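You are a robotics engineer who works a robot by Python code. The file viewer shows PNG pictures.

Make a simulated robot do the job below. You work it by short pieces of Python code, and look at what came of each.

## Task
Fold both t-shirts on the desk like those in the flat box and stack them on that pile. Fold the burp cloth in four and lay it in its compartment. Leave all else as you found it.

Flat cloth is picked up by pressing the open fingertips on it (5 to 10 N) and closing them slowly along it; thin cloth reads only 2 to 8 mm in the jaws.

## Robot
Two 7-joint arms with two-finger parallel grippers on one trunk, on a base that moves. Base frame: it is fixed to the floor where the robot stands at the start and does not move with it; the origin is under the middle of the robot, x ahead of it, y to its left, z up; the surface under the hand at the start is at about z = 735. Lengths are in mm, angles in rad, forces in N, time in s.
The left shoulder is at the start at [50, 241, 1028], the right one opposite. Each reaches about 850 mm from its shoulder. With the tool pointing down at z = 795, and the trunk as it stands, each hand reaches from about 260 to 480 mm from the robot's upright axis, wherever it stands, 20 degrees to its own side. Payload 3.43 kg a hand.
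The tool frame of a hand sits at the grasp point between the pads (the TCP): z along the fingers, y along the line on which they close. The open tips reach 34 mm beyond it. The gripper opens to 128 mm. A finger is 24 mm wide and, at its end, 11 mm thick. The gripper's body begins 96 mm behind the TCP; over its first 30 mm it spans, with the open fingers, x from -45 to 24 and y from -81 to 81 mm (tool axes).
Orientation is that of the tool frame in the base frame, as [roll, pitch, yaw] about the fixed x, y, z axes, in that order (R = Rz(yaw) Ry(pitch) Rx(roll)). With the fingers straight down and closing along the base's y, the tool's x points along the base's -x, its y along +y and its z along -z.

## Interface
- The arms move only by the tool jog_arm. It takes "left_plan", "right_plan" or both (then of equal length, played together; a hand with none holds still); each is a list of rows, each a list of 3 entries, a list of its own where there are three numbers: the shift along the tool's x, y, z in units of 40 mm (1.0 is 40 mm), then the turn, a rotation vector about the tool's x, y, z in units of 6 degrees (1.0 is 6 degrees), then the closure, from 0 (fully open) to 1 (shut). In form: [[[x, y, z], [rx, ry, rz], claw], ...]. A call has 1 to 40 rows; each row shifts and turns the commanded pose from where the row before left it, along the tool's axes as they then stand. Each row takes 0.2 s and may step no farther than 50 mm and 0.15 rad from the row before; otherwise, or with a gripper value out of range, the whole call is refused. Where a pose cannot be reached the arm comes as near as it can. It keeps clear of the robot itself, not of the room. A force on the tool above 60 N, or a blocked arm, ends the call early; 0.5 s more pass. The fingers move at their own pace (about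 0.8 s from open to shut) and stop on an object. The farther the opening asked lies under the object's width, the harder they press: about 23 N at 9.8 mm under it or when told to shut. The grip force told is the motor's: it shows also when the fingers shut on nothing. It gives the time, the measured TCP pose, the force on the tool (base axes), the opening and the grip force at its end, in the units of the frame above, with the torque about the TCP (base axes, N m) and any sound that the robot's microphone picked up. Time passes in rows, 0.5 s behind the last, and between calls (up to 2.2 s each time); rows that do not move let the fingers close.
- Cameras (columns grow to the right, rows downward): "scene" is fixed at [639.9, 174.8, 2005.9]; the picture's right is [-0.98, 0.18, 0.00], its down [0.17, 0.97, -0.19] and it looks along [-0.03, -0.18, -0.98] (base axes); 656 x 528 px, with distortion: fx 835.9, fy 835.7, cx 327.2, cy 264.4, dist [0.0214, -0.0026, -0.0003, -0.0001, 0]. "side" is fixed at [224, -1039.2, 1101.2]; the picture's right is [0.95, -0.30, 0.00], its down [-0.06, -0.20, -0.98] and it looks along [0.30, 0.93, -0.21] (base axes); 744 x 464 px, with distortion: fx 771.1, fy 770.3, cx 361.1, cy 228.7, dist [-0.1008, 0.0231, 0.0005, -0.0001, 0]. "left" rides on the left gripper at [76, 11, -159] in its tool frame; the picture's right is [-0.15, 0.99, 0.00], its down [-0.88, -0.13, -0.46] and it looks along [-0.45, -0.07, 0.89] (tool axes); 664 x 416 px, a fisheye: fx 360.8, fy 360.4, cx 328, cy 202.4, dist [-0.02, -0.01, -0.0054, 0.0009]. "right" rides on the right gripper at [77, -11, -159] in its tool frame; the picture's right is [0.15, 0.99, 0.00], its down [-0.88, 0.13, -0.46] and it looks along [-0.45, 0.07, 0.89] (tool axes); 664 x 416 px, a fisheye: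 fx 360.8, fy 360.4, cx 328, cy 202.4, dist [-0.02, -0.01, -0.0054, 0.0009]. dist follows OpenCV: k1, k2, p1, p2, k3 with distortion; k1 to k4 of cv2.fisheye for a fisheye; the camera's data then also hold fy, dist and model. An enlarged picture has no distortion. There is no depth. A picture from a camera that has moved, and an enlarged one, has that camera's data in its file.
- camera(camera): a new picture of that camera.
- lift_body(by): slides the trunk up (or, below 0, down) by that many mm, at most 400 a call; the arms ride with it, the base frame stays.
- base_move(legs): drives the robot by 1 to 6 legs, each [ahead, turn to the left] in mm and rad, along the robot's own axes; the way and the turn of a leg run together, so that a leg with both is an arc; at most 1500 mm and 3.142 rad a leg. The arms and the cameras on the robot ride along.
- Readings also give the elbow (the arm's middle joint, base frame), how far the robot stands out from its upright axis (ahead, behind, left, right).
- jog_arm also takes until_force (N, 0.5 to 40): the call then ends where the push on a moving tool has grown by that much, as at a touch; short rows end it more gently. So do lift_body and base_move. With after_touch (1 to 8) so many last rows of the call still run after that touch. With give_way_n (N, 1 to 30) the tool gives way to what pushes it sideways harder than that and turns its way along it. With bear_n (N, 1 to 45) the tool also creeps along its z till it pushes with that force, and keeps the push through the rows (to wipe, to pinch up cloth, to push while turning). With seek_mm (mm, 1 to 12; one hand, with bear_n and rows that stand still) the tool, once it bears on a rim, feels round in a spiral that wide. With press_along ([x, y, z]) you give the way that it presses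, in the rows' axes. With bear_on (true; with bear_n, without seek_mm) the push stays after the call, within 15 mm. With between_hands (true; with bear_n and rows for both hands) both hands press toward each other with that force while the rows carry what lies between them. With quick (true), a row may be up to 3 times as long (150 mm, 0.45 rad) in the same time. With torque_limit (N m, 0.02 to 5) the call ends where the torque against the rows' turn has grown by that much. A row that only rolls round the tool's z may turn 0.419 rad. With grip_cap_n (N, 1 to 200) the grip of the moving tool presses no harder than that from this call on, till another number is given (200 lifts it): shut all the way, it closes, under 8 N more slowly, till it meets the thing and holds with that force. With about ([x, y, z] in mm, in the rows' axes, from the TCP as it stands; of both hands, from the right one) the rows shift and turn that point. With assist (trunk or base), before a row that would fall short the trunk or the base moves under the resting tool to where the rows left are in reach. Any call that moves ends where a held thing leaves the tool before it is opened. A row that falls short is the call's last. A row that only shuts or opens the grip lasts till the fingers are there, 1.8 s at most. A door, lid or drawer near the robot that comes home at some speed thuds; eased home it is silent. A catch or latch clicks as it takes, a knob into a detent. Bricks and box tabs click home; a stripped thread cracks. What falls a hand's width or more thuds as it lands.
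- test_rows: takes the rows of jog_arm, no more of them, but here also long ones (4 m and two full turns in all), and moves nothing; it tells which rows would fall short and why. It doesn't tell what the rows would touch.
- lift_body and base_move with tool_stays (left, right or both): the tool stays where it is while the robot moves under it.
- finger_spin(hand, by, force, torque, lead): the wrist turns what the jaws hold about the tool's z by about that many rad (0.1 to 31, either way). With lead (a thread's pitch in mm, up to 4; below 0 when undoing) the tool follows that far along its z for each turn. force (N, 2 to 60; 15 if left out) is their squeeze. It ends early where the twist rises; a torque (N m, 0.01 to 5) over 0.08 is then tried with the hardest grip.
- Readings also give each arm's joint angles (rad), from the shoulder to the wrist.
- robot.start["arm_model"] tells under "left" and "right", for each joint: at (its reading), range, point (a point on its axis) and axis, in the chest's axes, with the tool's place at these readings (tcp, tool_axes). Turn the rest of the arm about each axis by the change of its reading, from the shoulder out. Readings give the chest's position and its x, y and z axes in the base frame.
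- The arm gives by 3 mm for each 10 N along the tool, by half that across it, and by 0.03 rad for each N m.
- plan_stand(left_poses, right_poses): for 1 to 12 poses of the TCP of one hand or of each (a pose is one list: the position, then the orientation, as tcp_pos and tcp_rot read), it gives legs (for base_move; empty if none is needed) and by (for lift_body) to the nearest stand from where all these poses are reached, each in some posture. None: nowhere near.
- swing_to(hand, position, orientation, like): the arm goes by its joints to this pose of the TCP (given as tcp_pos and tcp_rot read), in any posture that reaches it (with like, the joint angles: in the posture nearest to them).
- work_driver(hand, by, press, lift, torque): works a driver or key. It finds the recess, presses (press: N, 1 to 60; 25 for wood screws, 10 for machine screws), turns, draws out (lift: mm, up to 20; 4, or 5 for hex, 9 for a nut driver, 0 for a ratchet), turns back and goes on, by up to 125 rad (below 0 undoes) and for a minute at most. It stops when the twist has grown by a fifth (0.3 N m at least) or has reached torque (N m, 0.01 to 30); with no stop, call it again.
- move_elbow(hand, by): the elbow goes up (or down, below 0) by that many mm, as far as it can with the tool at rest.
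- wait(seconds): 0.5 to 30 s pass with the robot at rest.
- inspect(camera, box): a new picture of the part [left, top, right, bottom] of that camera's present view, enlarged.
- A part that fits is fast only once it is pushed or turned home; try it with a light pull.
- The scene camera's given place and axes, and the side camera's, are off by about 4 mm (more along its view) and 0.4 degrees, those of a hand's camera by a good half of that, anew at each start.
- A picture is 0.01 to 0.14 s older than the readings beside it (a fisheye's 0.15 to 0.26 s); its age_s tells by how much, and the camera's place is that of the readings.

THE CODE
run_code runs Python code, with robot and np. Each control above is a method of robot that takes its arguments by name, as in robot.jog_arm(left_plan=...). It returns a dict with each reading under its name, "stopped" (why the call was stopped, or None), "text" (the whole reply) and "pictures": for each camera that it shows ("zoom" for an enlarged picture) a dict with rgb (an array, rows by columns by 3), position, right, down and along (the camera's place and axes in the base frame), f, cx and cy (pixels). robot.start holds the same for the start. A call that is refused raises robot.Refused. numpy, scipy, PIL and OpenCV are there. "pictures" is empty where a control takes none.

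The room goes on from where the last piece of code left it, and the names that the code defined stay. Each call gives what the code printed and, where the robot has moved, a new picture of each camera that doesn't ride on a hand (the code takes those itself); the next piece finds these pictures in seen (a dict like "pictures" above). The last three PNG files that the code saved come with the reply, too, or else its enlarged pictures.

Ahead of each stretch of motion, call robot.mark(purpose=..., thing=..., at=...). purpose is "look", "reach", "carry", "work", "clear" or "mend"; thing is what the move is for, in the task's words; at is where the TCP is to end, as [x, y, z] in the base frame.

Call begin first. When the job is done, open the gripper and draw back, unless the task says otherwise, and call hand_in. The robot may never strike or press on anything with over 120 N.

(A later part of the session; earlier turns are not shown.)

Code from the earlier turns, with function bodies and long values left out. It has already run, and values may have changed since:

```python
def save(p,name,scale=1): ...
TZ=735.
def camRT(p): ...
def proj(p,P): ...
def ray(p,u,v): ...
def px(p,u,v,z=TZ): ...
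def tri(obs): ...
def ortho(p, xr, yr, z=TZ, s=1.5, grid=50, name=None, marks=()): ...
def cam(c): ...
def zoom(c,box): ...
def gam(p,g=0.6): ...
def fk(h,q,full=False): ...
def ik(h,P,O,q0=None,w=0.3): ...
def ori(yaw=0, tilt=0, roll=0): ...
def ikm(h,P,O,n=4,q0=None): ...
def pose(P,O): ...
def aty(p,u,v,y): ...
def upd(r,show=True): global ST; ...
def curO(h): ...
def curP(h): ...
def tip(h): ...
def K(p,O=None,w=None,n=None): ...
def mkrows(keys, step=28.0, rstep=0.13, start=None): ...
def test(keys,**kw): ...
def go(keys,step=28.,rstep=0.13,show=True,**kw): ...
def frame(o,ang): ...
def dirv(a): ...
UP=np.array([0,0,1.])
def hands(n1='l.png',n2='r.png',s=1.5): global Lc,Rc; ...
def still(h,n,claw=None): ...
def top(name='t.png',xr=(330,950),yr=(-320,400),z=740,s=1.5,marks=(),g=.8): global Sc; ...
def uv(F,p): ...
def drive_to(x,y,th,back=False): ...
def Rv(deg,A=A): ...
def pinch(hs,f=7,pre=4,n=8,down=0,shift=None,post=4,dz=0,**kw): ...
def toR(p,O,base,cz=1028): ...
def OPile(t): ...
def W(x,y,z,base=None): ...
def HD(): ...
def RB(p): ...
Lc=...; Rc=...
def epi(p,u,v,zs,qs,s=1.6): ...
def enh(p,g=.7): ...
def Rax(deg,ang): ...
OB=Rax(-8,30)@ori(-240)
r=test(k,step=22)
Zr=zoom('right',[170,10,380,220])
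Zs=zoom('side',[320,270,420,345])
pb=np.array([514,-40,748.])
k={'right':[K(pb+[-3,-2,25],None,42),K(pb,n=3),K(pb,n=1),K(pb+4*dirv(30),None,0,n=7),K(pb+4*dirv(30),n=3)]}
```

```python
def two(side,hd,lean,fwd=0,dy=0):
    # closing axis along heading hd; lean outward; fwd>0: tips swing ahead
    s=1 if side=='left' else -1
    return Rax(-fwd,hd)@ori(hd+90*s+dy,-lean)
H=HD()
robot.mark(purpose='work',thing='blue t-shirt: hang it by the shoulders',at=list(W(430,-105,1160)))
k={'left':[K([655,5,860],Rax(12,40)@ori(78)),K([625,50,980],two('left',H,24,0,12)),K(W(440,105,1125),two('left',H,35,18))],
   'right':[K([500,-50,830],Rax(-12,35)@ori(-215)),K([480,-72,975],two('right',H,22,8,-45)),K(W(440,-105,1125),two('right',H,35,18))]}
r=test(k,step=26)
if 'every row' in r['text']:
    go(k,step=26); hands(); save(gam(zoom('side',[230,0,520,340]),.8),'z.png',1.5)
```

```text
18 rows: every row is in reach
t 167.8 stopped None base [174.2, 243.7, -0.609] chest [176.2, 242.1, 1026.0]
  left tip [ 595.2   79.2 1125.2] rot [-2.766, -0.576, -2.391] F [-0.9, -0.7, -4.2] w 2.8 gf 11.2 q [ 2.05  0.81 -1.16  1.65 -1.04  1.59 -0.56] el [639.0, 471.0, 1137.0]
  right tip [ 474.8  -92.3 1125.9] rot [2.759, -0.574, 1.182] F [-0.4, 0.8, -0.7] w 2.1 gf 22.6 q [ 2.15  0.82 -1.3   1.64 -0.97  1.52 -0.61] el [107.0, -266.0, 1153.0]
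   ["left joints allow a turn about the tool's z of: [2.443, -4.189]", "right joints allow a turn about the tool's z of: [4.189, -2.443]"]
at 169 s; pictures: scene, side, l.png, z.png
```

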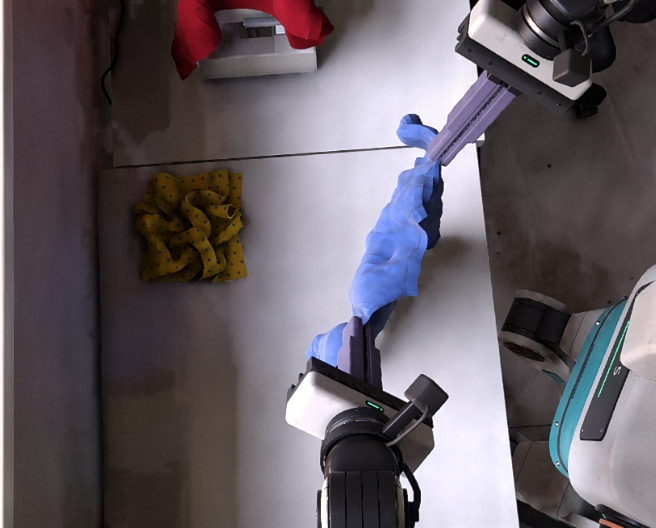

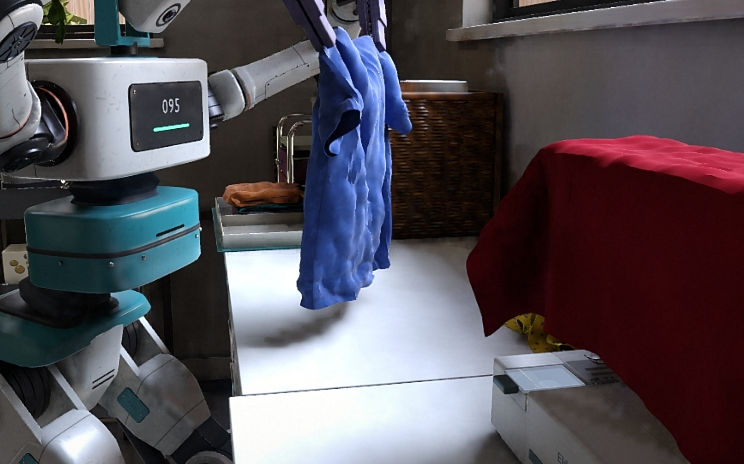

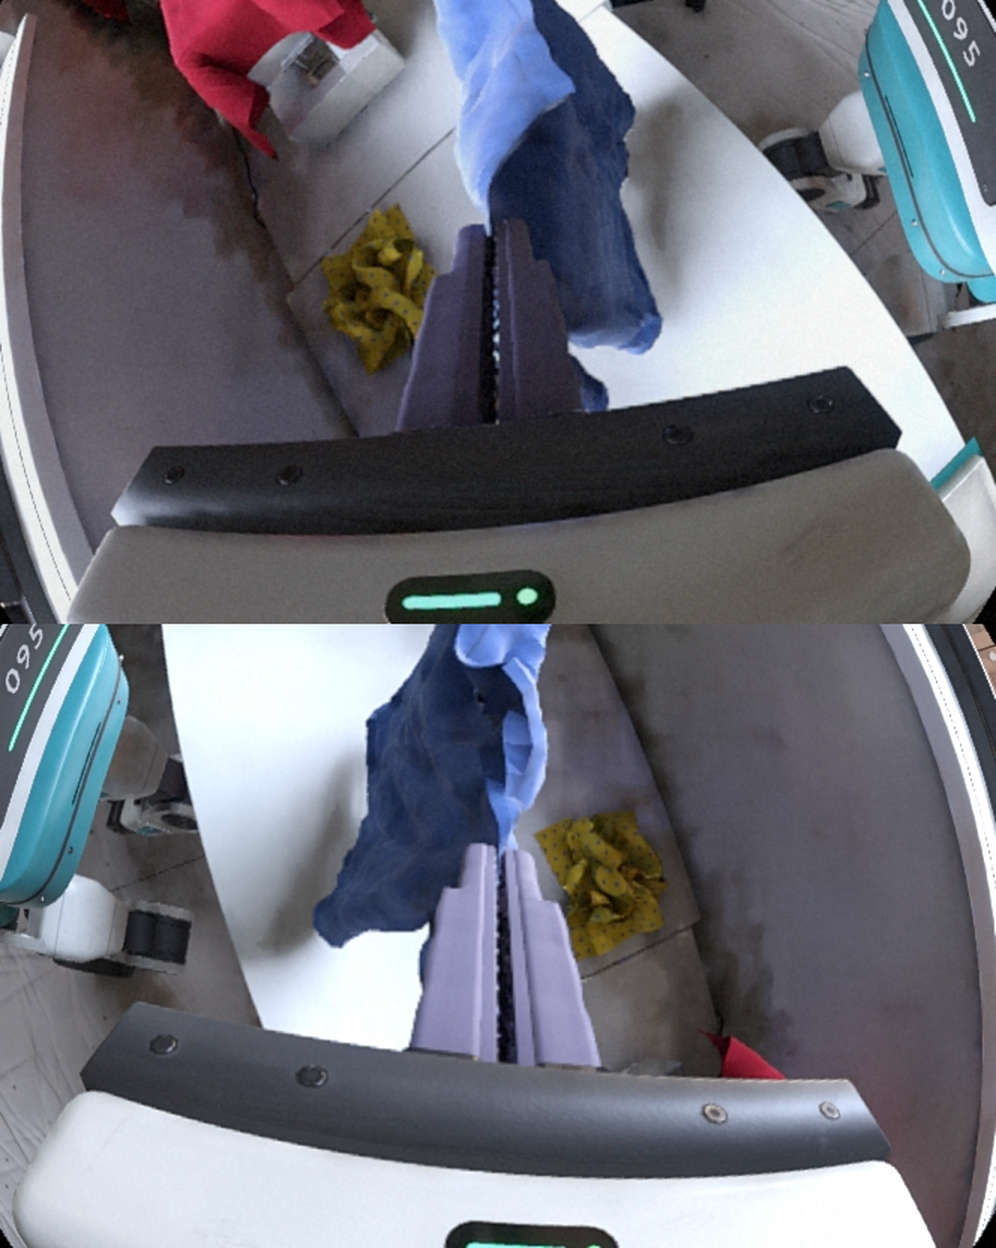

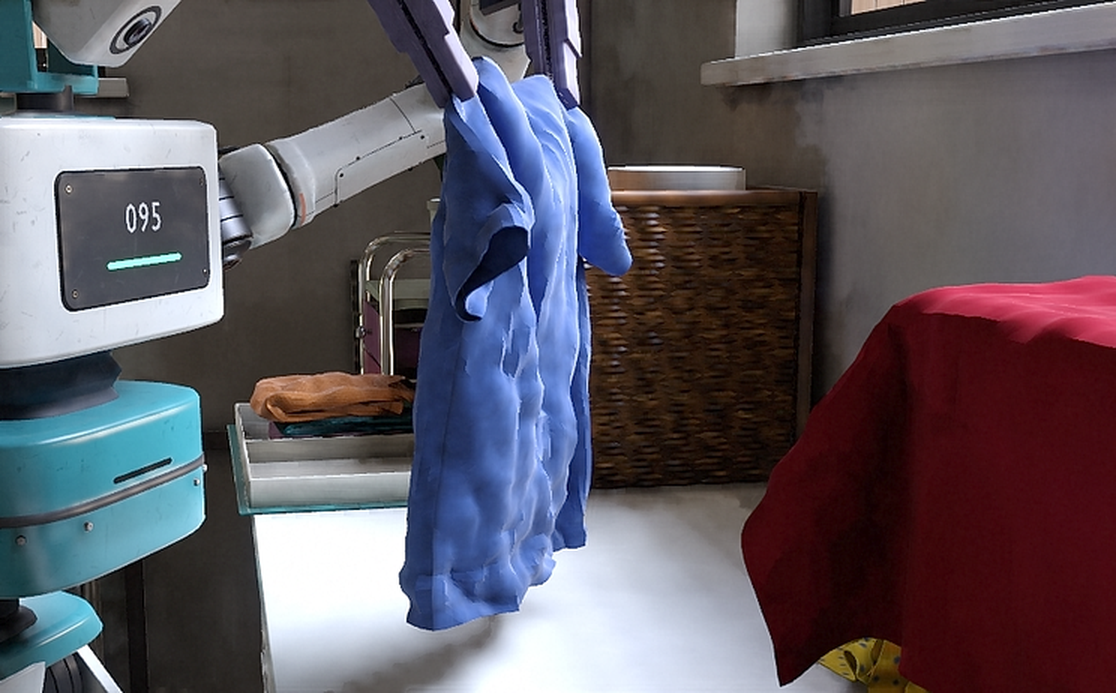

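```python
Za=zoom('right',[230,0,430,170]); save(gam(Za,.6),'a.png',1.5)
Zb=zoom('left',[240,0,460,170]); save(gam(Zb,.6),'b.png',1.5)
Zc=zoom('scene',[310,140,470,330]); save(gam(Zc,.9),'c.png',1.5)
```

```text
at 170 s; pictures: a.png, b.png, c.png
```

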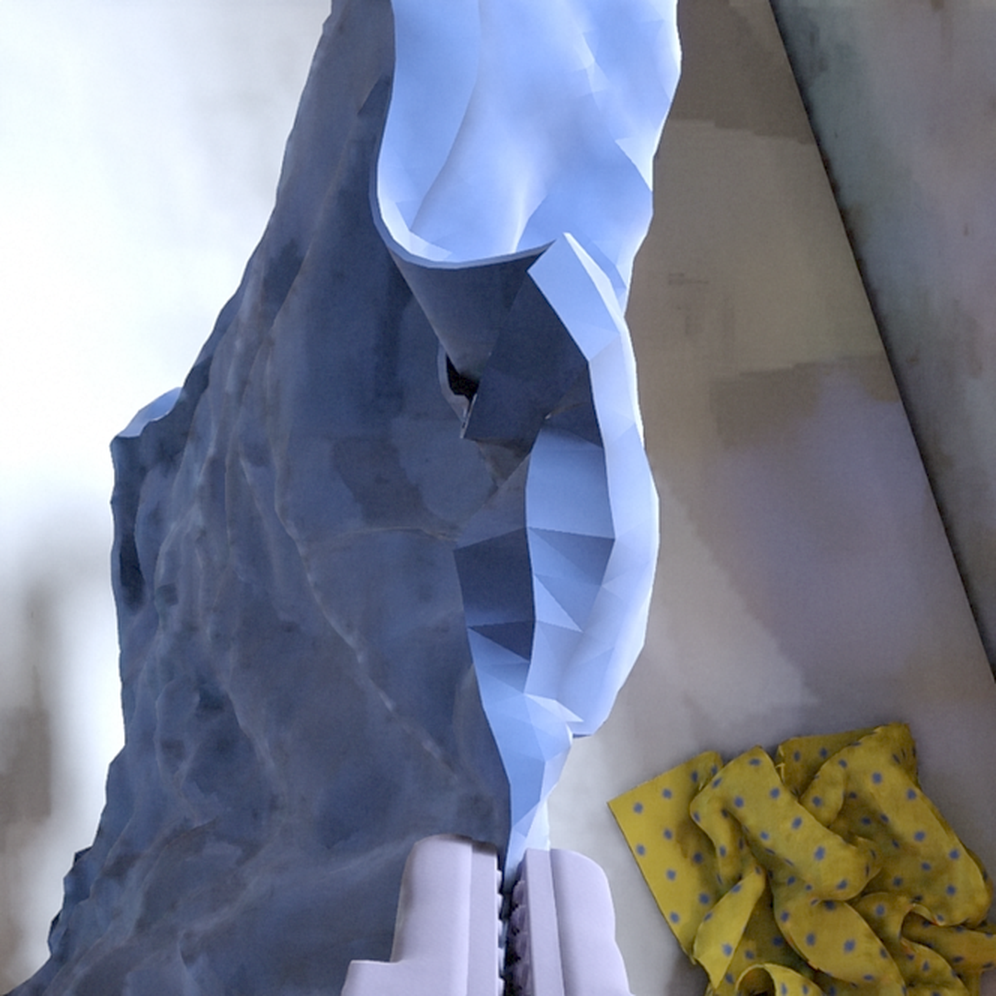

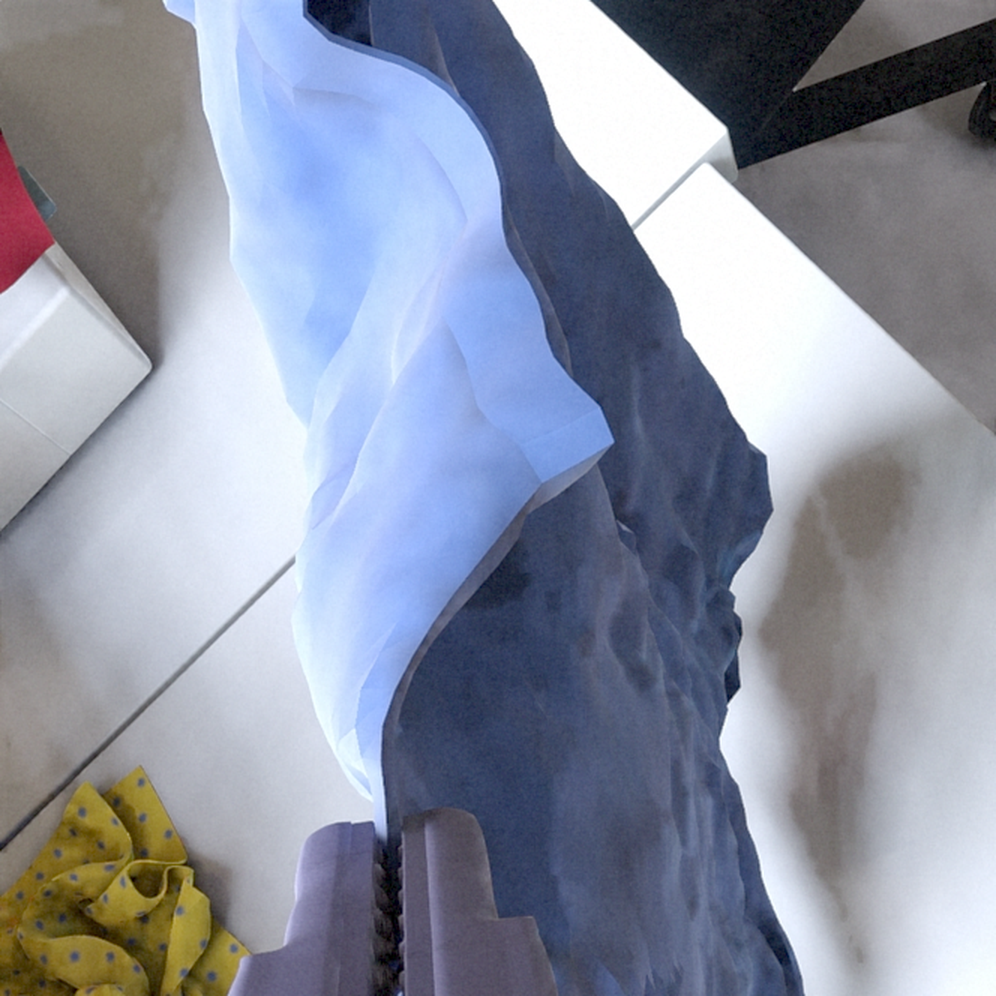

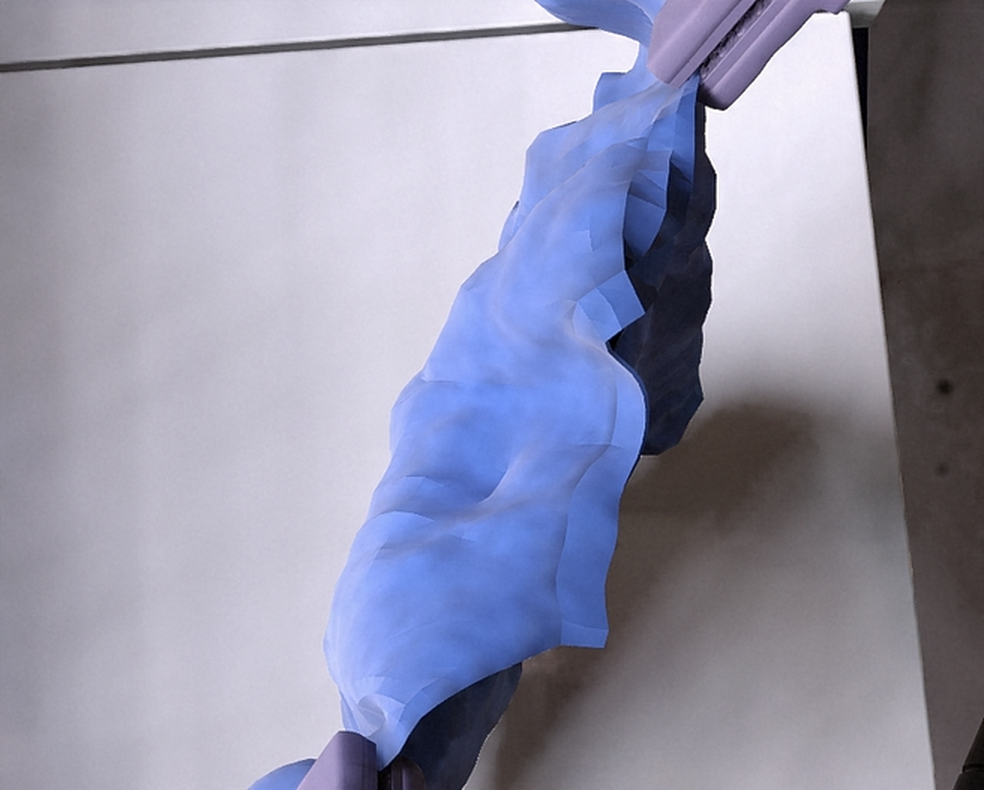

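```python
robot.mark(purpose='work',thing='blue t-shirt: spread it face down',at=[455,150,790])
upd(robot.base_move(legs=[[0,float(np.radians(-12-HD()))]]))
A=-6; FB=frame((420,156),A)   # u from the collar's place toward the hem
prof=[(330,400,112,32,32),(425,372,113,30,42),(430,325,113,30,42),(370,262,113,28,36),(250,165,113,26,24),(130,75,113,24,10),(48,22,113,22,2)]
k={h:[K(FB(u,s*v,z),two(h,A,ln,fw)) for u,z,v,ln,fw in prof] for h,s in(('left',1),('right',-1))}
r=test(k,step=30)
```

```text
t 171.4 stopped None base [176.6, 241.7, -0.21] chest [176.2, 241.9, 1026.0]
  left tip [ 625.4  254.2 1124.6] rot [-2.768, -0.576, -1.991] F [-1.2, -0.4, -2.4] w 2.8 gf 11.0 q [ 2.05  0.81 -1.16  1.65 -1.04  1.58 -0.56] el [514.0, 633.0, 1137.0]
  right tip [ 581.8   49.8 1125.2] rot [2.759, -0.576, 1.578] F [-0.9, 0.8, -2.1] w 2.1 gf 22.6 q [ 2.15  0.82 -1.3   1.64 -0.97  1.52 -0.61] el [310.0, -253.0, 1153.0]
30 rows: every row is in reach
at 171 s; pictures: scene, side
```

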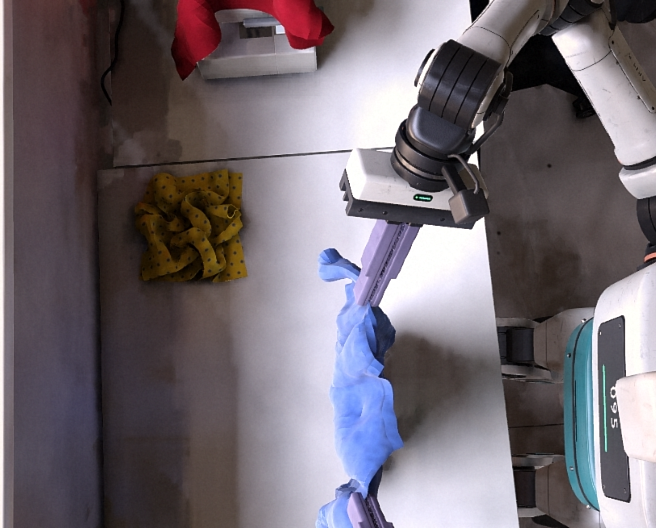

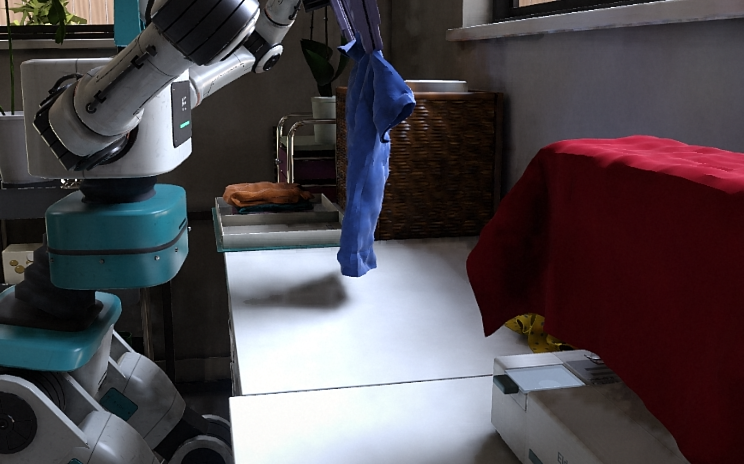

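```python
go(k,step=30); top(g=.7,yr=(-250,470)); hands()
```

```text
t 180.2 stopped None base [176.6, 241.7, -0.21] chest [176.3, 242.1, 1025.6]
  left tip [478.9 264.  756.7] rot [-3.11, -0.38, -1.688] F [0.6, 0.4, -1.8] w 2.5 gf 11.3 q [ 1.53  0.96 -1.62  2.5  -1.71  1.16  0.09] el [517.0, 663.0, 1018.0]
  right tip [455.1  39.3 757.2] rot [3.107, -0.384, 1.484] F [-0.7, 0.4, -0.1] w 2.1 gf 22.7 q [ 1.63  1.14 -1.71  2.36 -1.46  1.14 -0.51] el [260.0, -303.0, 1032.0]
   ["left joints allow a turn about the tool's z of: [2.967, -2.967]", "right joints allow a turn about the tool's z of: [3.491, -2.443]"]
at 180 s; pictures: scene, side, t.png, l.png
```

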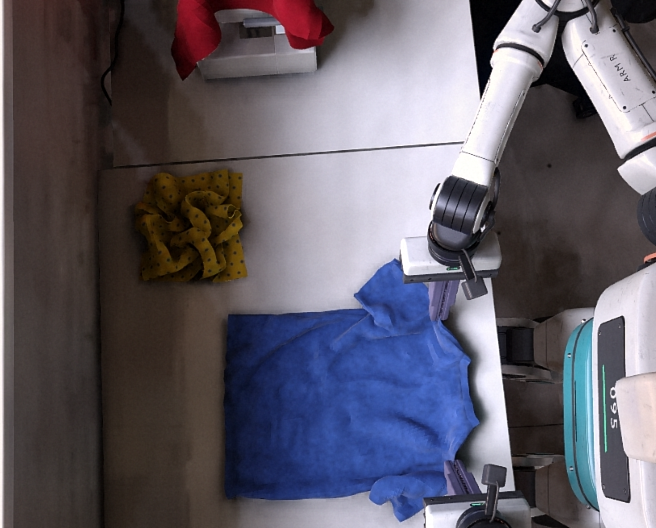

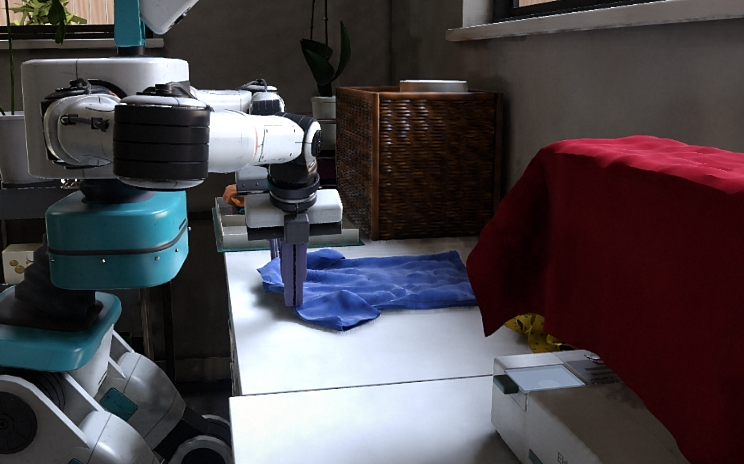

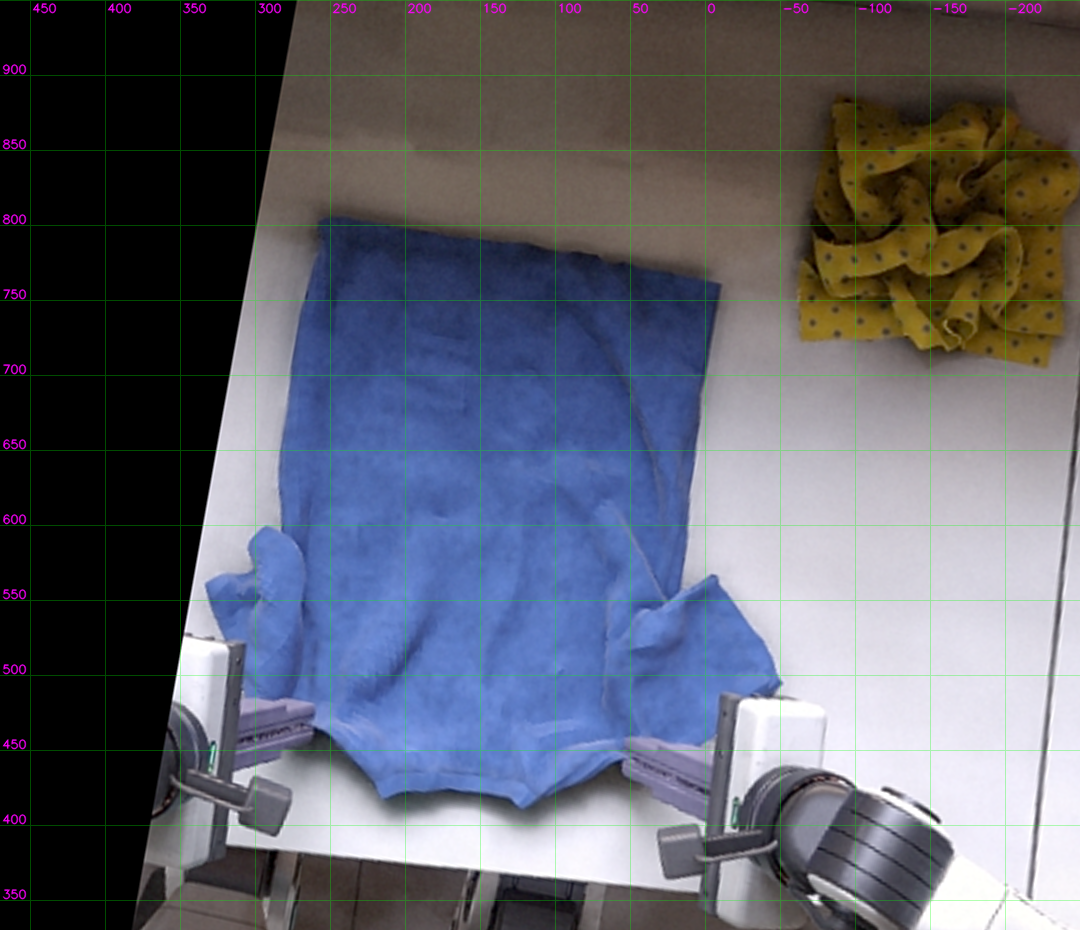

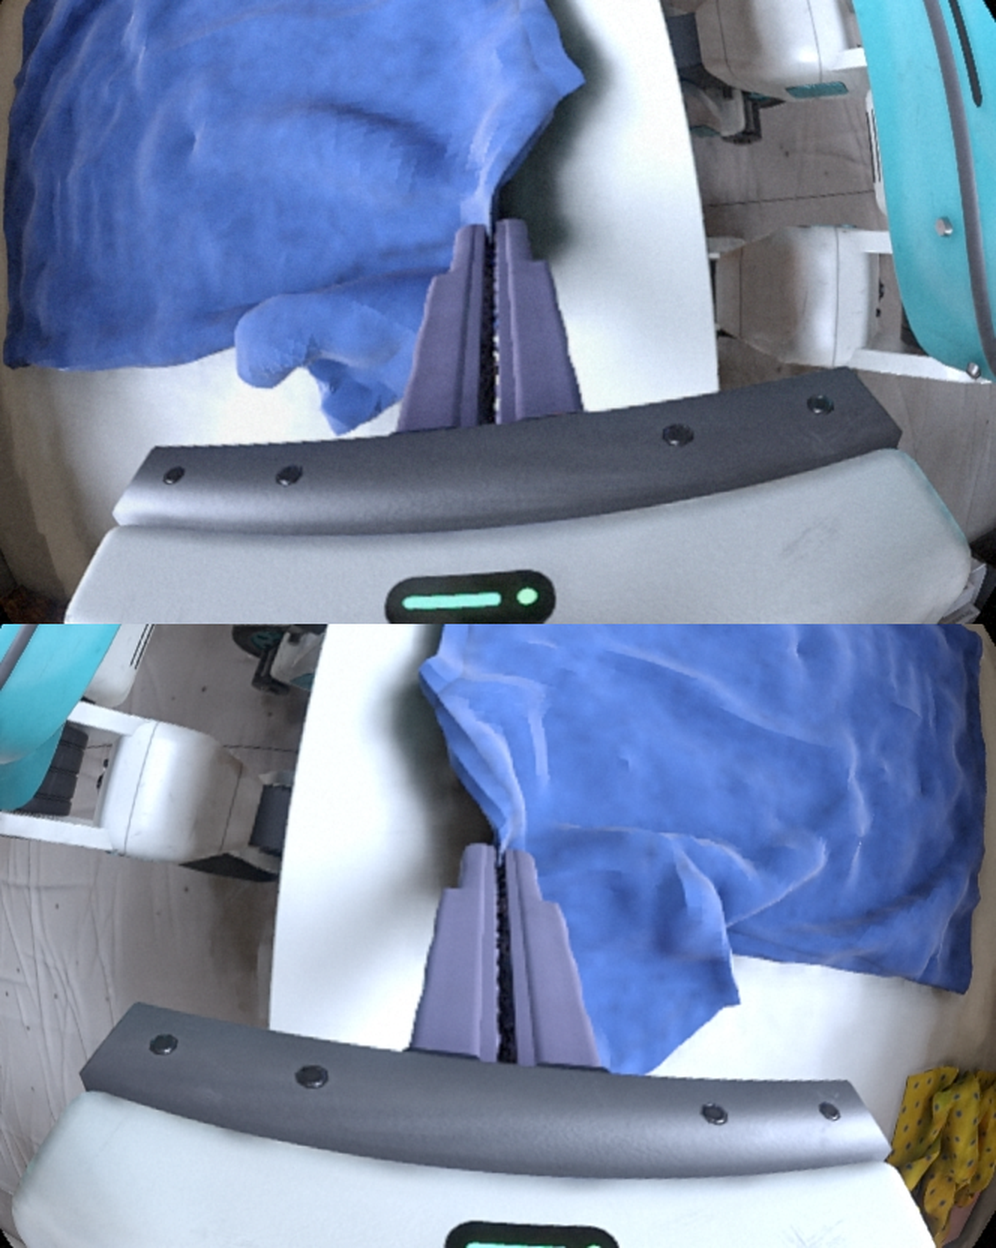

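```python
robot.mark(purpose='clear',thing='blue t-shirt, shoulders',at=[520,370,860])
k={h:[K(FB(46,s*113,17),None,22,n=3),K(FB(40,s*118,60),None,30)] for h,s in(('left',1),('right',-1))}
k['left']+=[K(FB(85,225,120),ori(45,0),44)]
k['right']+=[K(FB(85,-230,120),ori(-50,0),44)]
r=test(k)
if 'every row' in r['text']:
    go(k,step=24); top(g=.7,yr=(-250,470)); hands()
    Zl=zoom('left',[170,0,450,260]); save(gam(Zl,.7),'a.png',1.5)
```

```text
12 rows: left hand would fall short: row 5 (row 5: joint 4 at its end (1 is at the shoulder); short by 26.0 mm and 0.0 rad; another posture of the arm reaches the last pose; with assist the robot looks for a place from which the rows are in reach)
at 180 s; pictures: scene, side
```

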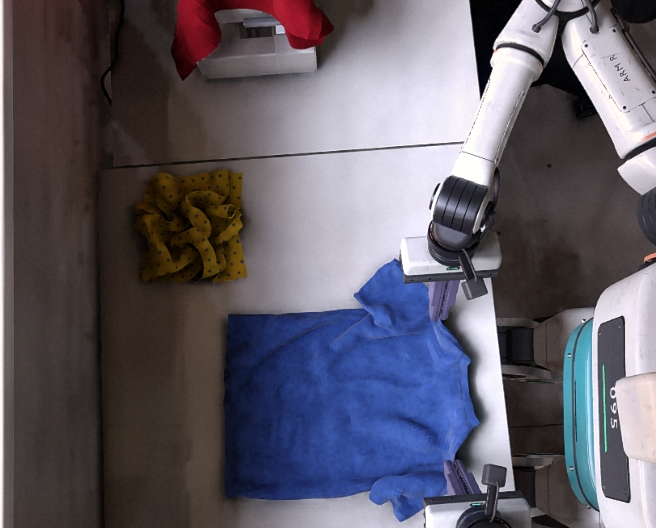

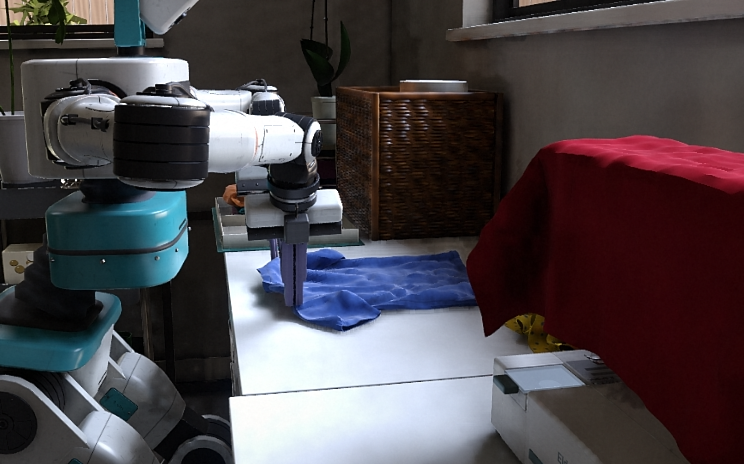

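```python
k={h:[K(FB(48,s*113,17),None,22,n=3),K(FB(56,s*118,58),two(h,A,17,-5),30)] for h,s in(('left',1),('right',-1))}
k['left']+=[K(FB(100,215,110),ori(120,-5),44)]
k['right']+=[K(FB(100,-215,110),ori(-135,-5),44)]
r=test(k)
if 'every row' in r['text']:
    go(k,step=24); top(g=.7,yr=(-250,470)); hands()
    Zl=zoom('left',[170,0,450,260]); save(gam(Zl,.7),'a.png',1.5)
```

```text
11 rows: every row is in reach
t 183.9 stopped None base [176.6, 241.7, -0.21] chest [176.2, 242.1, 1026.1]
  left tip [541.3 359.2 845.2] rot [-3.14, -0.092, -1.047] F [0.2, -0.9, -1.4] w 43.7 gf 0.2 q [ 1.85  1.01 -1.52  2.32 -1.31  1.6   0.49] el [499.0, 678.0, 1076.0]
  right tip [496.8 -68.6 845.6] rot [3.14, -0.084, 0.784] F [0.6, -0.2, -0.7] w 45.1 gf 0.0 q [ 1.93  1.08 -1.67  2.14 -1.32  1.58  0.06] el [269.0, -295.0, 1081.0]
   ["left joints allow a turn about the tool's z of: [3.491, -2.618]", "right joints allow a turn about the tool's z of: [2.967, -2.967]"]
at 184 s; pictures: scene, side, t.png, l.png, a.png
```

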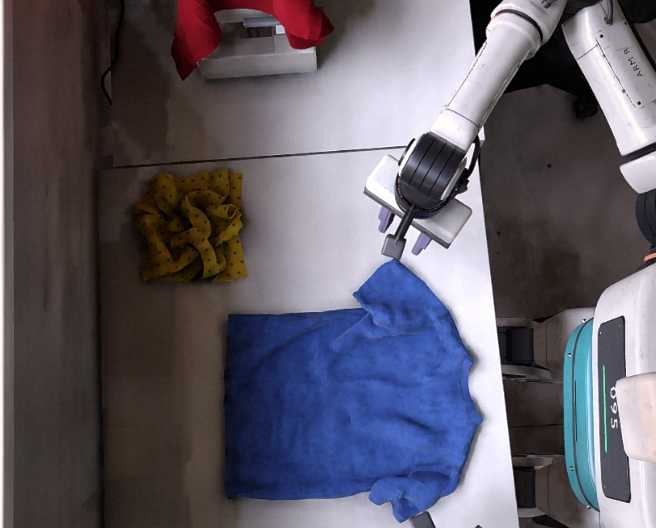

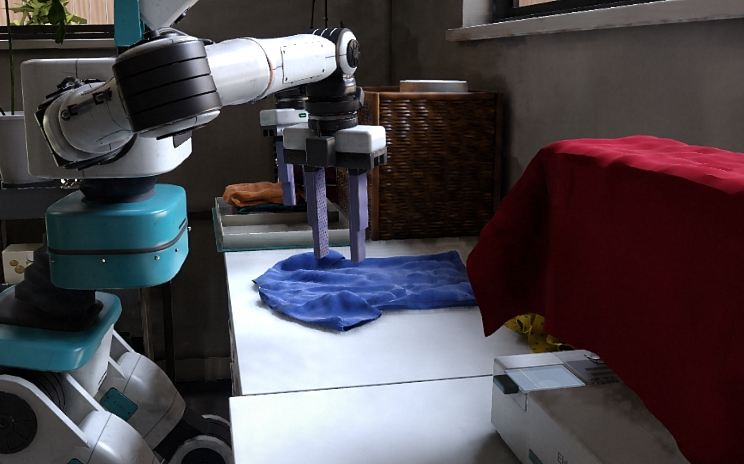

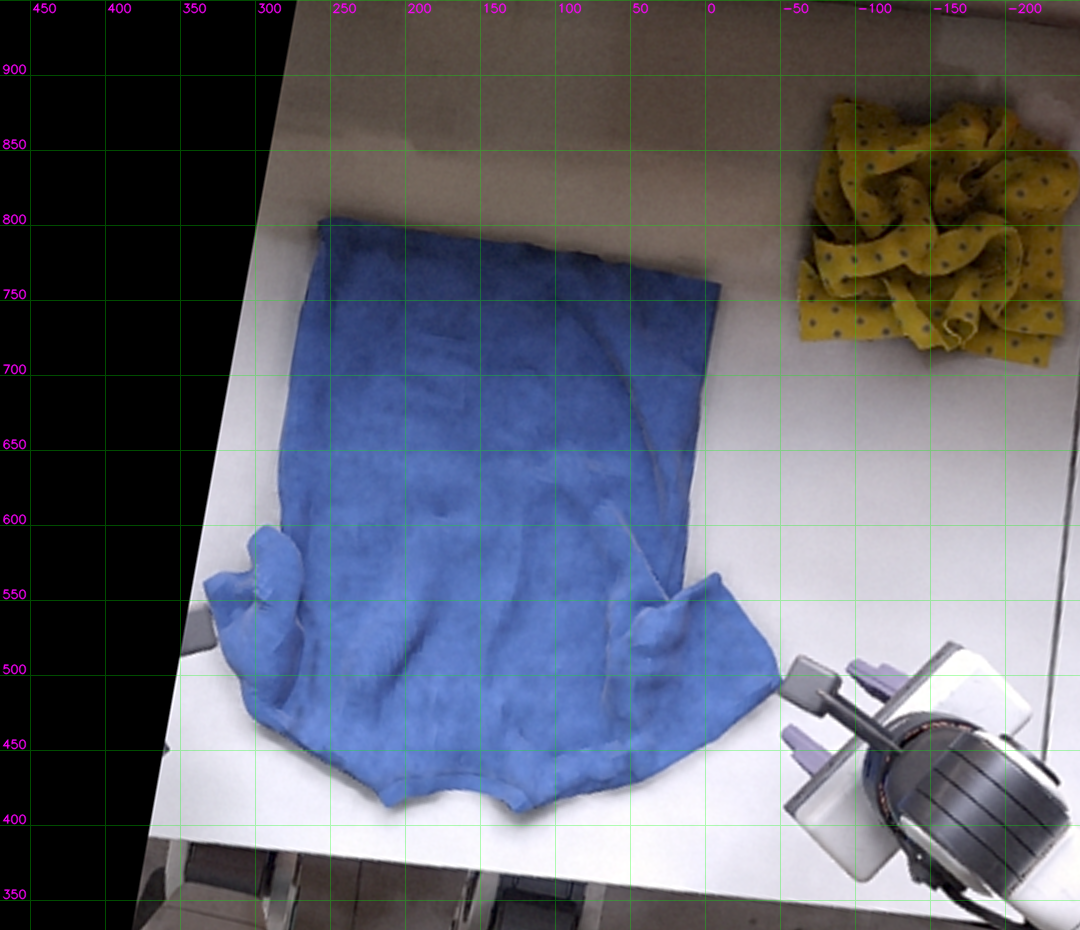

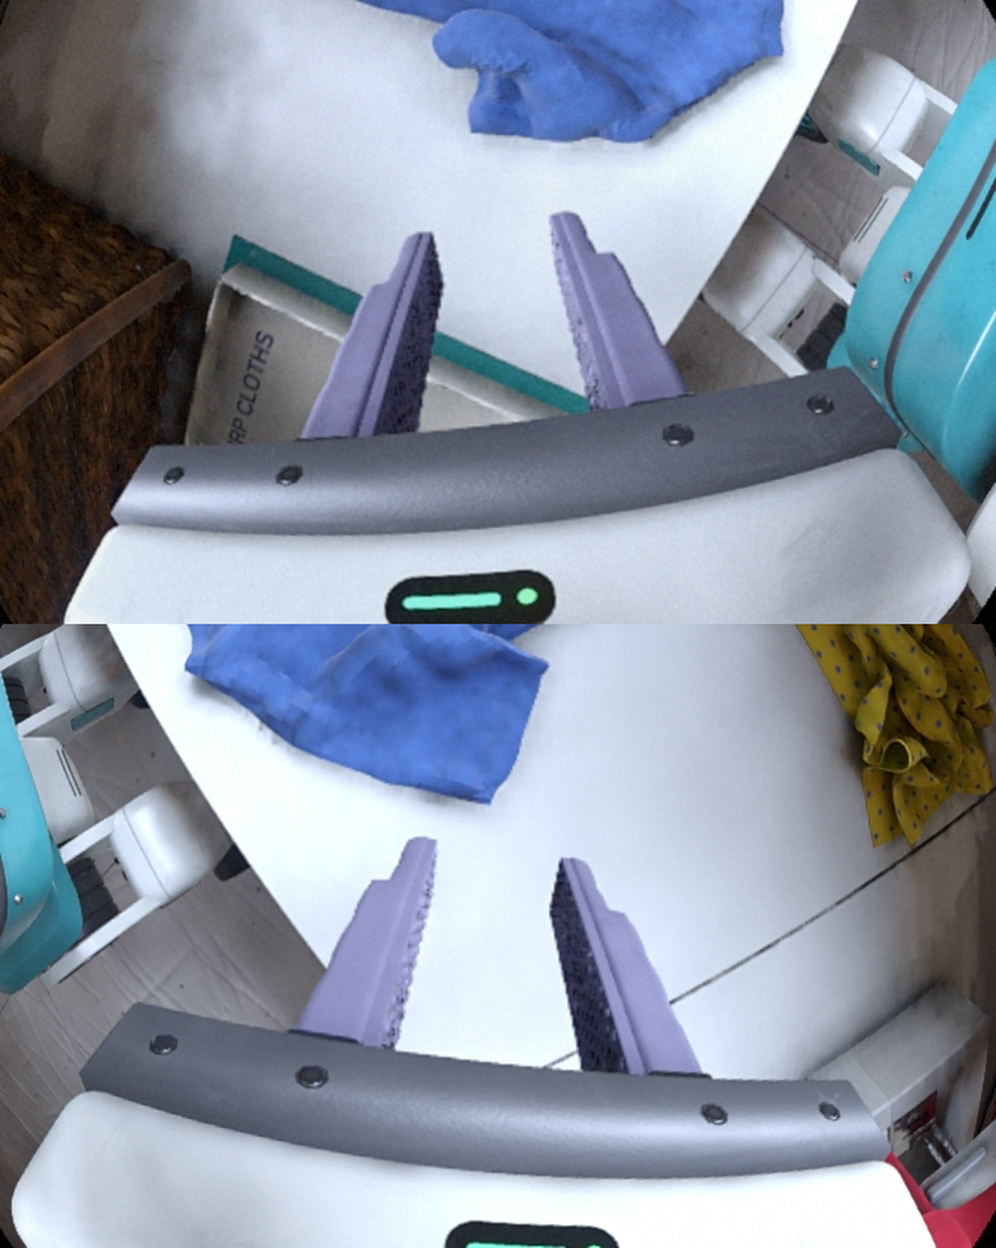

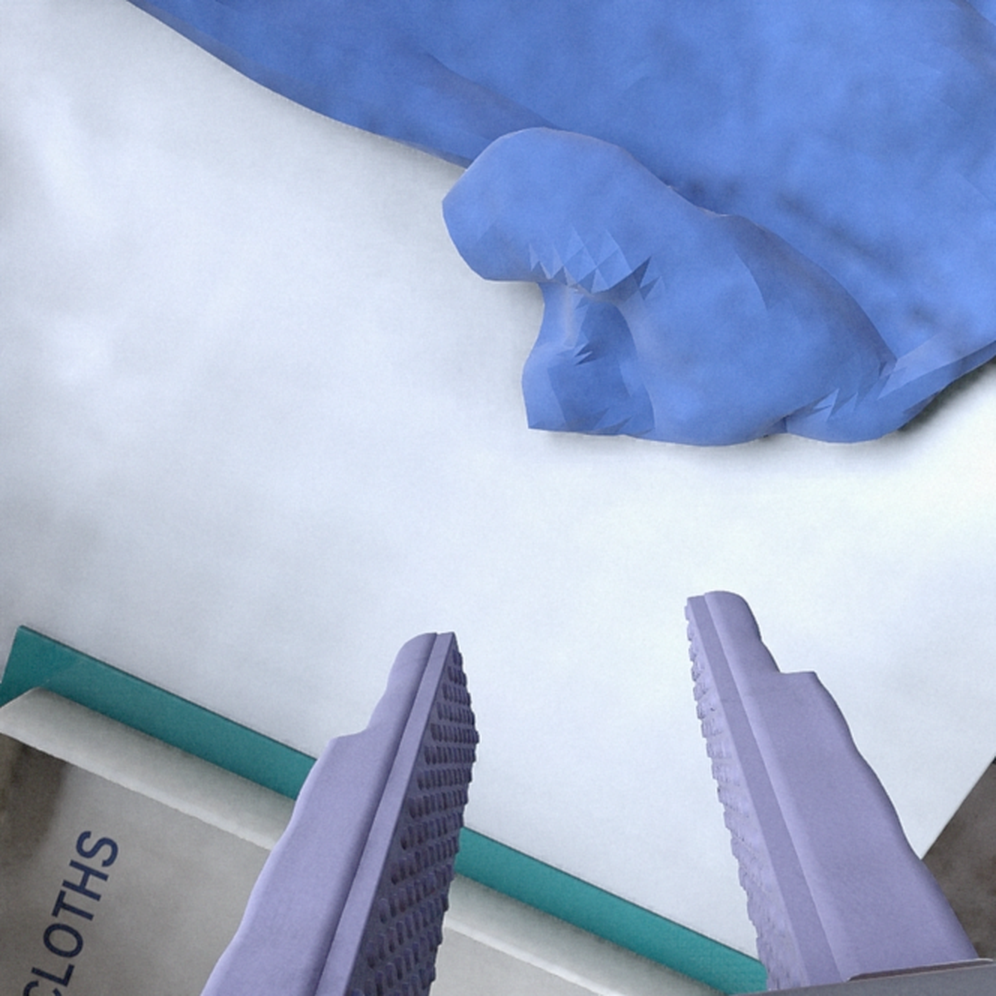

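```python
for z in (738,745):
    print('L',[px(Zl,u/1.5,v/1.5,z).round() for u,v in [(529,429),(524,372),(541,284),(650,438)]],px(Lc,782/1.5,54/1.5,z).round())
    print('R',[px(Rc,u/1.5,(v-624)/1.5,z).round() for u,v in [(490,803),(515,765),(548,663),(187,668)]])
print('scene',[px(Sc,u,v,742).round() for u,v in [(402,522),(395,259),(354,294),(482,422),(471,361),(228,314),(226,497)]])
```

```text
L [array([566., 328., 738.]), array([573., 314., 738.]), array([576., 292., 738.]), array([534., 318., 738.])] [414. 201. 738.]
R [array([503., -60., 738.]), array([528., -51., 738.]), array([578., -14., 738.]), array([412., 129., 738.])]
L [array([566., 327., 745.]), array([572., 314., 745.]), array([576., 293., 745.]), array([535., 317., 745.])] [418. 203. 745.]
R [array([504., -59., 745.]), array([528., -50., 745.]), array([577., -14., 745.]), array([415., 125., 745.])]
scene [array([558., 334., 742.]), array([494., -50., 742.]), array([566.,  -7., 742.]), array([414., 215., 742.]), array([411., 124., 742.]), array([760., -11., 742.]), array([804., 255., 742.])]
at 184 s; pictures: none, as the robot has not moved
```

```python
FB=frame((418,162),-6.8); A=-6.8
pl=np.array([563,313,TZ]); pr=np.array([516,-45,TZ])
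robot.mark(purpose='reach',thing='blue t-shirt, cuffs',at=list(pl+34*UP))
k={'left':[K(pl+[2,4,45],ori(107),40),K(pl+13*UP)],'right':[K(pr+[0,-3,45],ori(-155),40),K(pr+13*UP)]}
r=test(k)
assert 'every row' in r['text']
go(k,step=22,show=False)
# left: tool y points to 197 deg (inward); right: tool y points to -65 deg (outward)
pinch(['left','right'],down=7,pre=3,shift={'left':8,'right':-8})
print(uv(FB,tip('left')),uv(FB,tip('right')))
hands()
```

```text
5 rows: every row is in reach
t 195.6 stopped None base [176.6, 241.7, -0.21] chest [175.6, 242.3, 1024.9]
  left tip [557.2 310.6 737.2] rot [-3.138, -0.005, -1.276] F [3.5, 1.1, 8.7] w 6.0 gf 2.6 q [ 1.63  0.76 -1.7   2.17 -1.59  1.47  0.35] el [551.0, 611.0, 1036.0]
  right tip [514.3 -38.1 737.3] rot [-3.14, -0.01, 0.438] F [-0.1, -1.1, 6.8] w 5.5 gf 4.4 q [ 1.74  0.89 -1.83  2.09 -1.55  1.4   0.53] el [328.0, -272.0, 1054.0]
   ["left joints allow a turn about the tool's z of: [3.316, -2.618]", "right joints allow a turn about the tool's z of: [2.443, -3.491]"]
[120.6 164. ] [ 119.3 -187.3]
at 196 s; pictures: scene, side, l.png
```

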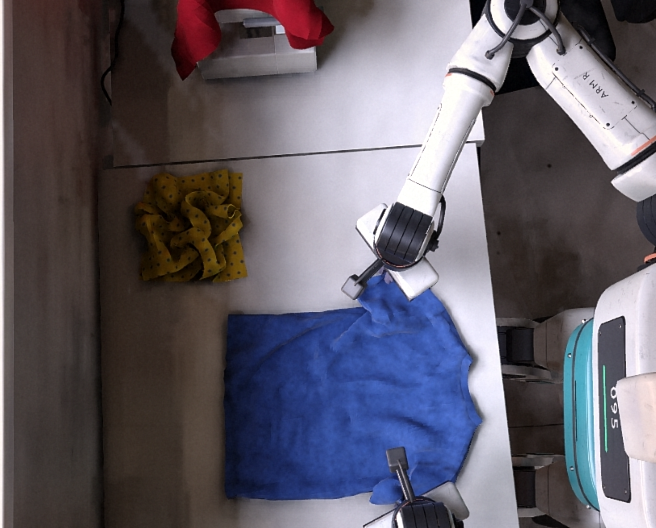

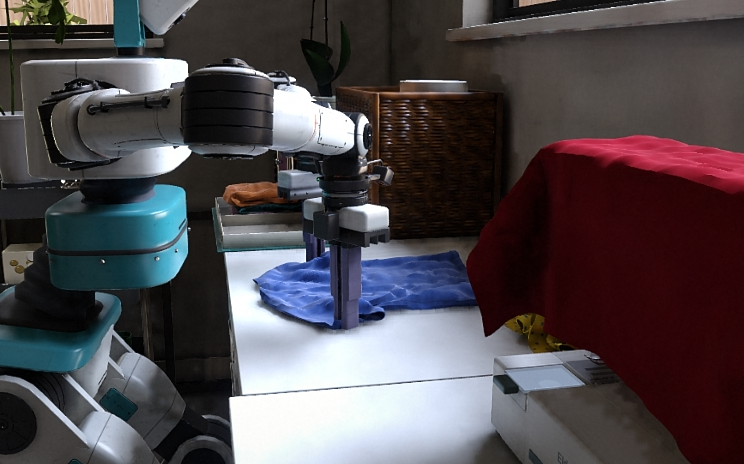

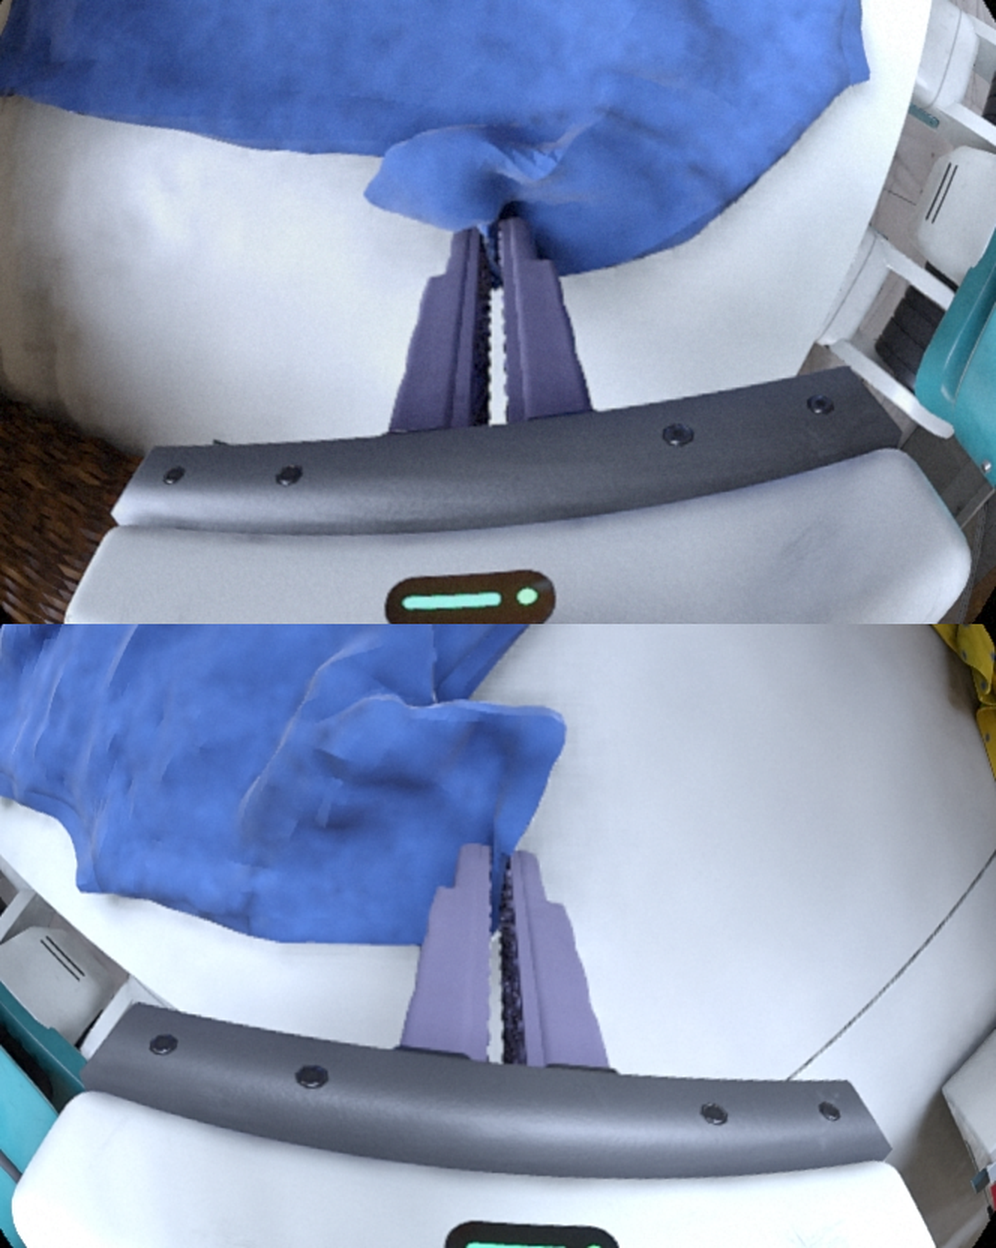

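```python
robot.mark(purpose='work',thing='blue t-shirt: straighten the sleeves',at=list(FB(95,195,48)))
k={'left':[K(tip('left')+[0,0,2],n=3),K(FB(112,178,18),ori(122)),K(FB(95,198,14),ori(140),n=3)],
   'right':[K(tip('right')+[0,0,2],n=3),K(FB(112,-193,16)),K(FB(96,-201,14),n=3)]}
go(k,step=14); top(g=.7,yr=(-250,470)); hands()
```

```text
t 197.9 stopped None base [176.6, 241.7, -0.21] chest [176.3, 242.1, 1024.8]
  left tip [534.1 347.6 746. ] rot [-3.14, 0.005, -0.696] F [1.8, -1.6, -0.5] w 3.5 gf 22.7 q [ 1.64  0.89 -1.68  2.3  -1.57  1.51  0.92] el [530.0, 646.0, 1037.0]
  right tip [487.9 -48.4 746.2] rot [-3.138, -0.007, 0.438] F [-0.4, -0.3, -0.2] w 5.3 gf 3.5 q [ 1.76  0.98 -1.82  2.19 -1.54  1.43  0.54] el [303.0, -285.0, 1055.0]
   ["left joints allow a turn about the tool's z of: [3.84, -2.094]", "right joints allow a turn about the tool's z of: [2.443, -3.491]"]
at 198 s; pictures: scene, side, t.png, l.png
```

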